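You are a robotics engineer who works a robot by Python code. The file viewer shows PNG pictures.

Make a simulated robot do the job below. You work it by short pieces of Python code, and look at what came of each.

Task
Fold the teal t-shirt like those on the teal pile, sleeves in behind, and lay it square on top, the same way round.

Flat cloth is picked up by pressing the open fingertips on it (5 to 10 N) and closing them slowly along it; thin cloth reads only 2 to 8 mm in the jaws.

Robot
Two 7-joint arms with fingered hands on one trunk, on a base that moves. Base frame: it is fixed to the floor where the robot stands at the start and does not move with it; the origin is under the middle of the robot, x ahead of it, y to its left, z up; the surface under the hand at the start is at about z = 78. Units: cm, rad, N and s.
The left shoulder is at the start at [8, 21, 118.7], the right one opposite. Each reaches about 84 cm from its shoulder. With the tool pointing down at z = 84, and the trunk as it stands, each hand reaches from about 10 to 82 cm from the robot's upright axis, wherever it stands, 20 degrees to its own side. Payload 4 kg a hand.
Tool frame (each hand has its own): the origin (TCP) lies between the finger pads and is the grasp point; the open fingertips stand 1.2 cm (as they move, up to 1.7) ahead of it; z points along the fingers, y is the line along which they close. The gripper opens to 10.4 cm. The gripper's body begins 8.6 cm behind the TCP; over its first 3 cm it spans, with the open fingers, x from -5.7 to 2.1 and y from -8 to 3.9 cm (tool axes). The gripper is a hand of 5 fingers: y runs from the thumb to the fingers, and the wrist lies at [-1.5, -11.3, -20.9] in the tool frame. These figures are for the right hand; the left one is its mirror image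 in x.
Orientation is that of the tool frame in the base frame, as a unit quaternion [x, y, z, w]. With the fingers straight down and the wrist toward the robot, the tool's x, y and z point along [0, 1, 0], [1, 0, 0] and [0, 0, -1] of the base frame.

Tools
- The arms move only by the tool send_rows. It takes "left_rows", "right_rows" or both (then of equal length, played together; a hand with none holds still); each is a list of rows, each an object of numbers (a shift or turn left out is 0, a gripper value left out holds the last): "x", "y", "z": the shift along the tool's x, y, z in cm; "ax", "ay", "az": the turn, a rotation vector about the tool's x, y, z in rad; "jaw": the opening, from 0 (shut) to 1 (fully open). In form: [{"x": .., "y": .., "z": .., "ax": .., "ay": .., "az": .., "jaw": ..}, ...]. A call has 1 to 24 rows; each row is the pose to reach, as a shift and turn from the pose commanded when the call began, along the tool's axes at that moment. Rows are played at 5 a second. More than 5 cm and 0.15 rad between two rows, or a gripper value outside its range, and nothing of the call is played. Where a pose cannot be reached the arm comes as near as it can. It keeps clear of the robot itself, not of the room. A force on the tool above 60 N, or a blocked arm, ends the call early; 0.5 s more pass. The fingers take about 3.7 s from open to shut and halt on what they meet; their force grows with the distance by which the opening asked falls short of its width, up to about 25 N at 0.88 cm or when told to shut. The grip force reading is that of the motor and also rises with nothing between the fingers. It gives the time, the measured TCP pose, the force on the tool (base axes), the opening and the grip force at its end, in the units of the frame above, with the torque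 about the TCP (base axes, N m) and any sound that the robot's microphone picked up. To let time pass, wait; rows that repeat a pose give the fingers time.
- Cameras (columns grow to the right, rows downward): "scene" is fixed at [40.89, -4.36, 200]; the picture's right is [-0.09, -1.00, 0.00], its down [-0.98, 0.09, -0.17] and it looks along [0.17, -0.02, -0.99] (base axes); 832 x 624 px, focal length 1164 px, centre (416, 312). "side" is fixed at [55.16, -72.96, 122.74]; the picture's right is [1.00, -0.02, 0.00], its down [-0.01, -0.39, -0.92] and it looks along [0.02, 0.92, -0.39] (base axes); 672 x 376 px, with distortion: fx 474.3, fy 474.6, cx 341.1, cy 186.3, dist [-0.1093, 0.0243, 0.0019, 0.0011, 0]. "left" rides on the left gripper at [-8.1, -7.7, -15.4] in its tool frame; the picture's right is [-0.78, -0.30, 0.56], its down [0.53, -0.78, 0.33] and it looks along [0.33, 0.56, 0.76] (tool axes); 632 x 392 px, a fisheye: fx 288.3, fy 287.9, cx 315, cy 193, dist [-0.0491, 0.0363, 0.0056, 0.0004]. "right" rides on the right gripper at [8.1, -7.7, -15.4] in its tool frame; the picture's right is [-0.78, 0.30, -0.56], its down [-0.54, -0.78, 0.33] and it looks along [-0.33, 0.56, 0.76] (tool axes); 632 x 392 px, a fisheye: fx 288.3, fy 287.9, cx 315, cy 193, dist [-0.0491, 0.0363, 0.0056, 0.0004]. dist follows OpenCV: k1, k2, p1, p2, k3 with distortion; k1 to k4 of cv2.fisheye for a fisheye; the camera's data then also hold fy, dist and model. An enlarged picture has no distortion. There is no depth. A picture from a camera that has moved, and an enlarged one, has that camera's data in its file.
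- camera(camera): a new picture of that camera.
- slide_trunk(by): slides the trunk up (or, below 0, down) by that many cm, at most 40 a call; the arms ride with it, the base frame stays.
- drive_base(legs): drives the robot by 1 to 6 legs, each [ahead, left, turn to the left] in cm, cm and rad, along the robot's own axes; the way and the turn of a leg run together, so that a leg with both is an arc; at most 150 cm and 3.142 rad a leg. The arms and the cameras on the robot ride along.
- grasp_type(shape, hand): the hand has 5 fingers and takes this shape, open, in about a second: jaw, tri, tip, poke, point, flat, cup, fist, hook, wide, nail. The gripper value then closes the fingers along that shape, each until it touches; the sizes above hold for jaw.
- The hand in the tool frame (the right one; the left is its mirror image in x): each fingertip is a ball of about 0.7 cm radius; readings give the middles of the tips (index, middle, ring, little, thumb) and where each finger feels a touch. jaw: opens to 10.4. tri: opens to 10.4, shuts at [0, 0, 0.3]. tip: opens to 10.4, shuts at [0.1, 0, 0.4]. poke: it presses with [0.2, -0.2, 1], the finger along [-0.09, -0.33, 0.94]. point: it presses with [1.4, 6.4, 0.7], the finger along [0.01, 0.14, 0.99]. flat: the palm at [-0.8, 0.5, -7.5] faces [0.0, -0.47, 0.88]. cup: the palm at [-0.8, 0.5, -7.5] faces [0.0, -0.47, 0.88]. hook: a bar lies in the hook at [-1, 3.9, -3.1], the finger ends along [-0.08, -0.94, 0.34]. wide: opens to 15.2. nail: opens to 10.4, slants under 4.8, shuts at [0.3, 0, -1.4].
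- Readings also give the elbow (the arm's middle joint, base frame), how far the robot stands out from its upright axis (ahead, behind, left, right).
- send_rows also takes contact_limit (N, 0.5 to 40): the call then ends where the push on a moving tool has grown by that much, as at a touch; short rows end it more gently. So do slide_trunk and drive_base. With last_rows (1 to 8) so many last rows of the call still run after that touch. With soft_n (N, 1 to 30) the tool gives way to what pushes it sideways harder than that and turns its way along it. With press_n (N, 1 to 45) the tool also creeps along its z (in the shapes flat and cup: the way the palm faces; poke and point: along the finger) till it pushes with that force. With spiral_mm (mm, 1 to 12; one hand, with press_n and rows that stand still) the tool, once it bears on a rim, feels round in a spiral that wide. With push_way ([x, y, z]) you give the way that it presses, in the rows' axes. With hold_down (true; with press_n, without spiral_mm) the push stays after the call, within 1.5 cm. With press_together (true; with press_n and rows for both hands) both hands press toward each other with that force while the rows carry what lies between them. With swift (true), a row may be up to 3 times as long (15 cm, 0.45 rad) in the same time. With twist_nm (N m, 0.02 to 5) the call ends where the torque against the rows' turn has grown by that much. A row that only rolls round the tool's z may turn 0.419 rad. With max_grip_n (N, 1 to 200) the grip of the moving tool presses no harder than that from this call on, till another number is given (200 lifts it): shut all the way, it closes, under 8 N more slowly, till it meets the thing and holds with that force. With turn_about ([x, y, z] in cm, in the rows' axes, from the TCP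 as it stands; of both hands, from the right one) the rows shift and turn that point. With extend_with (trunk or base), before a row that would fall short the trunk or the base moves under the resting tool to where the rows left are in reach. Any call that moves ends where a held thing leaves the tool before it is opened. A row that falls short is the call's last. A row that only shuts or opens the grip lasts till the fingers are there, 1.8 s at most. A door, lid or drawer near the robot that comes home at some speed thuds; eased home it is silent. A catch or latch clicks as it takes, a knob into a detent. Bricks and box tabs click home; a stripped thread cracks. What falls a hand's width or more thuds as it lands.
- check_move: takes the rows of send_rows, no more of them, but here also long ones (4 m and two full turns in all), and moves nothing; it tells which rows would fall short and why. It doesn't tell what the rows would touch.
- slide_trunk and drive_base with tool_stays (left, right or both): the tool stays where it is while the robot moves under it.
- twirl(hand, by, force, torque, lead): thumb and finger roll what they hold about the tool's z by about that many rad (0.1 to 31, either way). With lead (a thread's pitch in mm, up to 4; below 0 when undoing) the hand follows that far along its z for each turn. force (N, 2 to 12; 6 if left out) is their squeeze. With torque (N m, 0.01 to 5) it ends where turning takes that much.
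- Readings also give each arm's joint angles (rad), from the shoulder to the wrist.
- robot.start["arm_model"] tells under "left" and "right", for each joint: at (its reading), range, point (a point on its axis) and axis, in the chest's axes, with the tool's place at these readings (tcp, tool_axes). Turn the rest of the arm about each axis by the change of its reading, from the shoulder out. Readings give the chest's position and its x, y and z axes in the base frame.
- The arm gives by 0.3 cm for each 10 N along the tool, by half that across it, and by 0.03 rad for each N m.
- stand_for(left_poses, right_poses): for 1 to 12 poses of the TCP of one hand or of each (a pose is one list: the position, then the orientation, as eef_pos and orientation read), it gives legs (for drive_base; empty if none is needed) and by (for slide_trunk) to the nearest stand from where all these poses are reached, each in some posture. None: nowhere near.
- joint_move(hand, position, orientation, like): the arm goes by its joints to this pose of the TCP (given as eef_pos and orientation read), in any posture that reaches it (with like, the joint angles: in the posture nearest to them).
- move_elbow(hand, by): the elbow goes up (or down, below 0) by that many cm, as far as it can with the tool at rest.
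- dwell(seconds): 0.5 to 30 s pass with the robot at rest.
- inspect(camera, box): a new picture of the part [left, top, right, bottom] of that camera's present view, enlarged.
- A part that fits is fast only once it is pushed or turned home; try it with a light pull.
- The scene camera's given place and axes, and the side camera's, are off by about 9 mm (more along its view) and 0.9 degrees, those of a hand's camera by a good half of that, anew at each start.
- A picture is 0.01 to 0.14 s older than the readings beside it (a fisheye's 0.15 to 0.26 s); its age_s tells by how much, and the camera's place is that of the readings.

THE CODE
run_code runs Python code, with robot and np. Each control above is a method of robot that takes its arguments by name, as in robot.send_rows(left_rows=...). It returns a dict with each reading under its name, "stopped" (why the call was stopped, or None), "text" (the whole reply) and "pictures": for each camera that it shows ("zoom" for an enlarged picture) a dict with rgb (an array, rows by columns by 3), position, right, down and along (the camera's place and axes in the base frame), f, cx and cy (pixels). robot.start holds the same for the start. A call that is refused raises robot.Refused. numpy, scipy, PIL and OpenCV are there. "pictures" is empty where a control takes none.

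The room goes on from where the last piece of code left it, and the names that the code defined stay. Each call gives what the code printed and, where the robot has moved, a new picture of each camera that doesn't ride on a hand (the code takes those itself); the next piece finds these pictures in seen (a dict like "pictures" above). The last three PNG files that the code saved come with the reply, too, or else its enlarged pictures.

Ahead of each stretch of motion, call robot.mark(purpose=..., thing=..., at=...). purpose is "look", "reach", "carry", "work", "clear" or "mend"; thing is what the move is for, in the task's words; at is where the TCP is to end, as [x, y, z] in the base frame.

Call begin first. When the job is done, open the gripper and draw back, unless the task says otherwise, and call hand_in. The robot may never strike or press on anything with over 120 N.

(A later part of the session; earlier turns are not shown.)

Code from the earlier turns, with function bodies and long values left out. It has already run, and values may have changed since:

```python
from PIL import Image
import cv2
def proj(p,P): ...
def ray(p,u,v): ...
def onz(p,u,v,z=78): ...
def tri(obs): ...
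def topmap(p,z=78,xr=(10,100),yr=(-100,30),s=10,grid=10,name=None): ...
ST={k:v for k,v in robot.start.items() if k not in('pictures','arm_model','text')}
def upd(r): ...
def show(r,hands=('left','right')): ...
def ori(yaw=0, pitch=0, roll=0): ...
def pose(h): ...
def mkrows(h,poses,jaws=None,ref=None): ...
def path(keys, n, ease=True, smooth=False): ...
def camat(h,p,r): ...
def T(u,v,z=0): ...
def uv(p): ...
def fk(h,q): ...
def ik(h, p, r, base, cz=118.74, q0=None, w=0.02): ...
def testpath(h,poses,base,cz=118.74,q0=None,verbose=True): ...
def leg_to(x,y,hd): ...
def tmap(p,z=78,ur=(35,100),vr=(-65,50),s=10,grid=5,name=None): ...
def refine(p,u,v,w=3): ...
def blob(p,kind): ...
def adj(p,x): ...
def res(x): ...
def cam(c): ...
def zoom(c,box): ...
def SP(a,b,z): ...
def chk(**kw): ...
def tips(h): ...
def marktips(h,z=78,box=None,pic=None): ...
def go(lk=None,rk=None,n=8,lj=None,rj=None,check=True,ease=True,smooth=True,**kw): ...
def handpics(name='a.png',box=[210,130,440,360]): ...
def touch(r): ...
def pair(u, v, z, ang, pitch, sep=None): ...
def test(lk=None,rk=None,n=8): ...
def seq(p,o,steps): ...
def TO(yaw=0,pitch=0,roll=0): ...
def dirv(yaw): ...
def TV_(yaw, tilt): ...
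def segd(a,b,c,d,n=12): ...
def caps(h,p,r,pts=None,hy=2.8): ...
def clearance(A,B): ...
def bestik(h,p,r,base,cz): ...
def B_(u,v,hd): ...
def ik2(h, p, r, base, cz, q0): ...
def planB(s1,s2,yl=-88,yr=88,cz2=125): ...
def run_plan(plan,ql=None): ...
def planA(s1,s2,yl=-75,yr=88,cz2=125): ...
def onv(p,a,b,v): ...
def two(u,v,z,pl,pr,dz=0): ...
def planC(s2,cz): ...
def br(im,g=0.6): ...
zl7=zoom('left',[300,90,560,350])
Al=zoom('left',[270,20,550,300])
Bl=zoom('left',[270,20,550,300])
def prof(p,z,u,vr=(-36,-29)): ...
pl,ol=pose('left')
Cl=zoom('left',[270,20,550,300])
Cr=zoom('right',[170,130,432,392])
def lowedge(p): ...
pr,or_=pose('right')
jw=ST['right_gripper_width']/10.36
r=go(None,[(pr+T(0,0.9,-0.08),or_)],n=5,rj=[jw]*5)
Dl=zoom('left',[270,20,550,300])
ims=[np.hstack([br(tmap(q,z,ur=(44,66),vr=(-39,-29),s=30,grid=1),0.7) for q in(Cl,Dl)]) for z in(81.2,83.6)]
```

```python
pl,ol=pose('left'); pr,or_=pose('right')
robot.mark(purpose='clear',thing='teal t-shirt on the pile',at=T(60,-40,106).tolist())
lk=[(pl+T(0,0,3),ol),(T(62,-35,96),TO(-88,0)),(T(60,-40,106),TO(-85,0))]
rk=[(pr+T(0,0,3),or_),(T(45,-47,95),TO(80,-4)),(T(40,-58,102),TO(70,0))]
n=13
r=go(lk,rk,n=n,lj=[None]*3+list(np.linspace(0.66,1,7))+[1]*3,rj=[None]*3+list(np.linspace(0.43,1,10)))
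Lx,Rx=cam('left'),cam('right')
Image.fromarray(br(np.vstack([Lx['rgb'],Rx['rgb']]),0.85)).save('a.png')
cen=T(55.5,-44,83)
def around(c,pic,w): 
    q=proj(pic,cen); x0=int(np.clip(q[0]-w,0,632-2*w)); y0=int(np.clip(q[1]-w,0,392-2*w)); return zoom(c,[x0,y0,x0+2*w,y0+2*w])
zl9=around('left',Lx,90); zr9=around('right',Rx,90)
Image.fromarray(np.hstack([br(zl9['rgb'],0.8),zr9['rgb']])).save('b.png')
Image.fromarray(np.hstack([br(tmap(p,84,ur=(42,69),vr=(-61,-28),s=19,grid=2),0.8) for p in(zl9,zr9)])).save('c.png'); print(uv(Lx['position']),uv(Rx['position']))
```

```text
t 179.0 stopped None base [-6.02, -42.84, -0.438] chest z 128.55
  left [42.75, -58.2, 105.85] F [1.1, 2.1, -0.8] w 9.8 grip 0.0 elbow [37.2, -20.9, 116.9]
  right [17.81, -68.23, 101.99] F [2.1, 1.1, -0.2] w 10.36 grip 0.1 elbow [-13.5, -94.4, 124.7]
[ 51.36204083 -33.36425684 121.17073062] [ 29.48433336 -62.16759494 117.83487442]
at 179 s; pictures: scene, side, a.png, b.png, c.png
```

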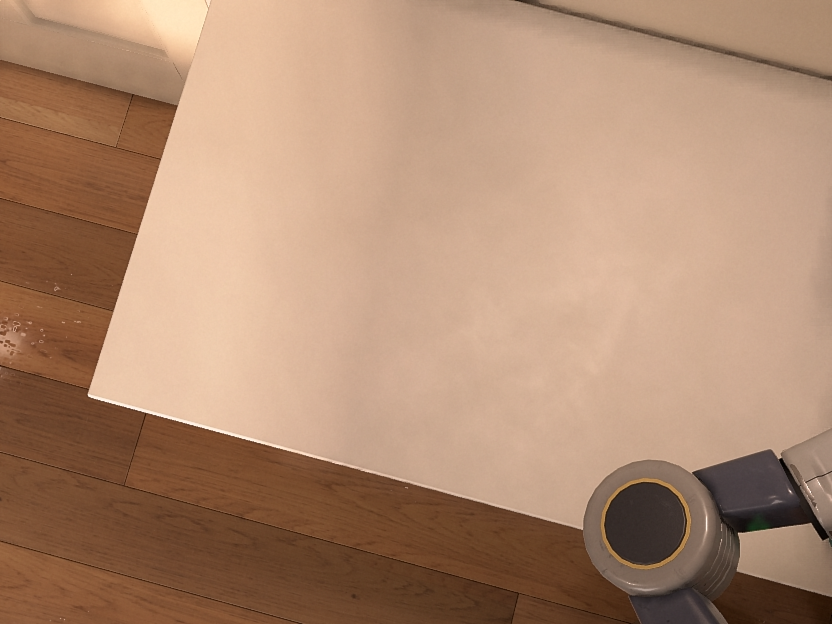

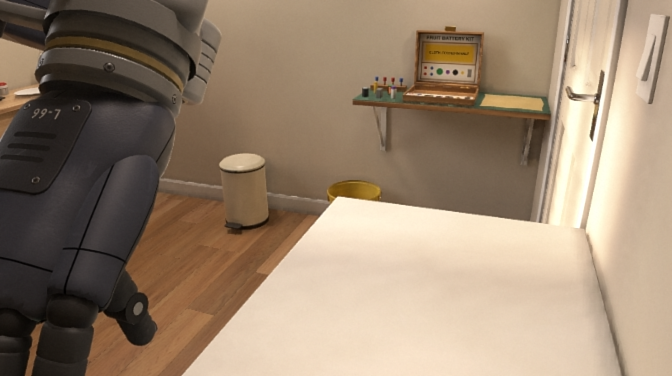

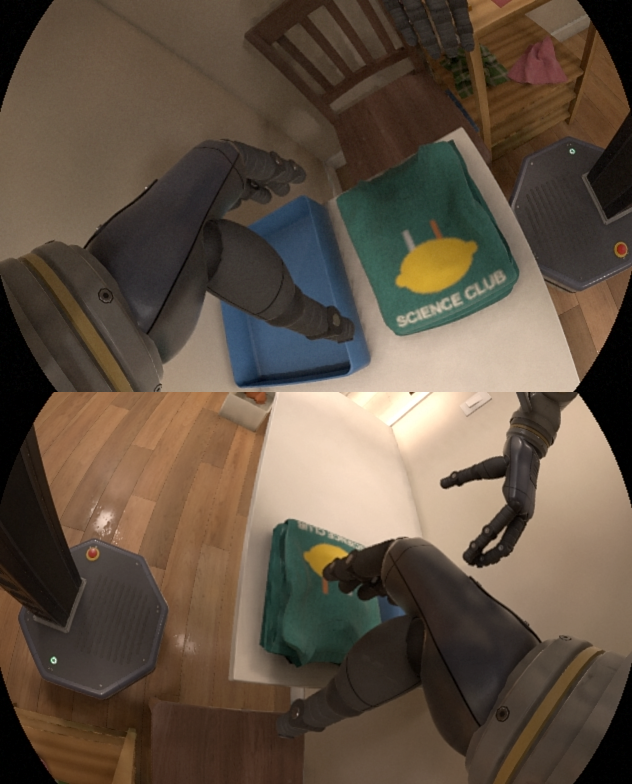

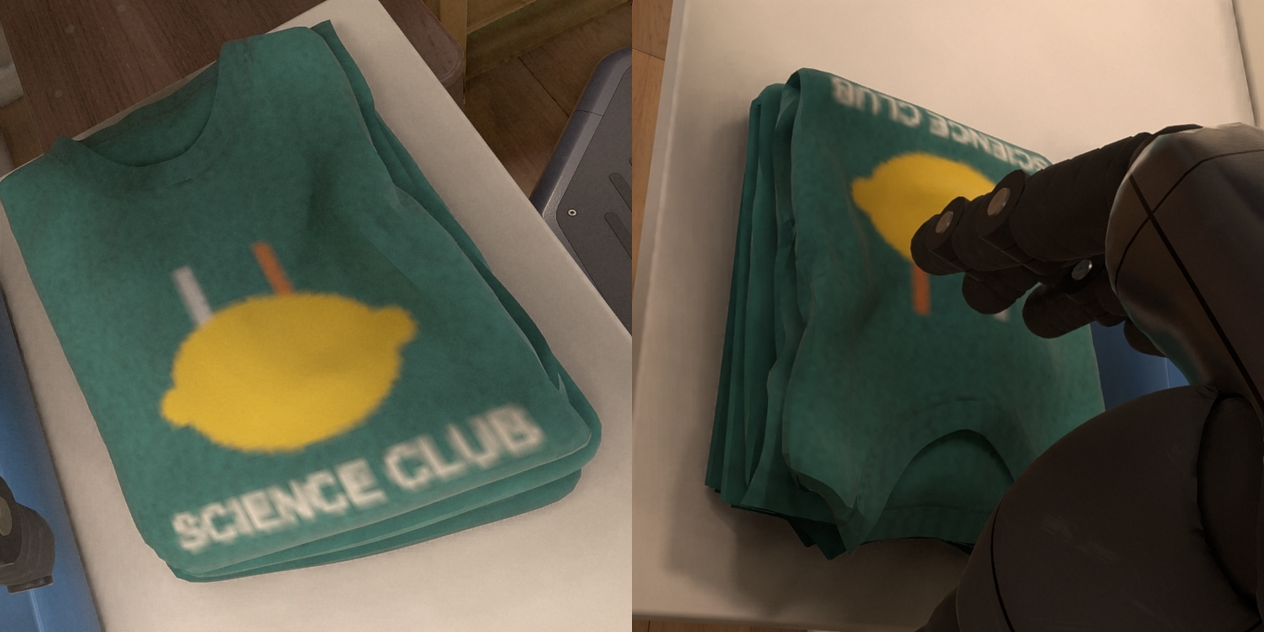

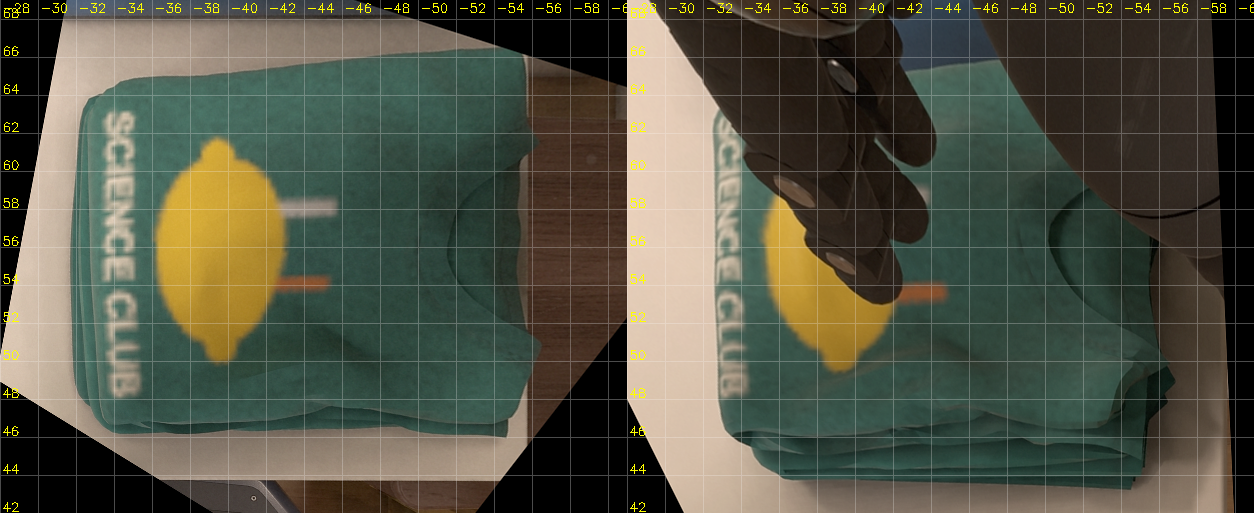

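Request:
hand_in()

```text
Handed in.
```

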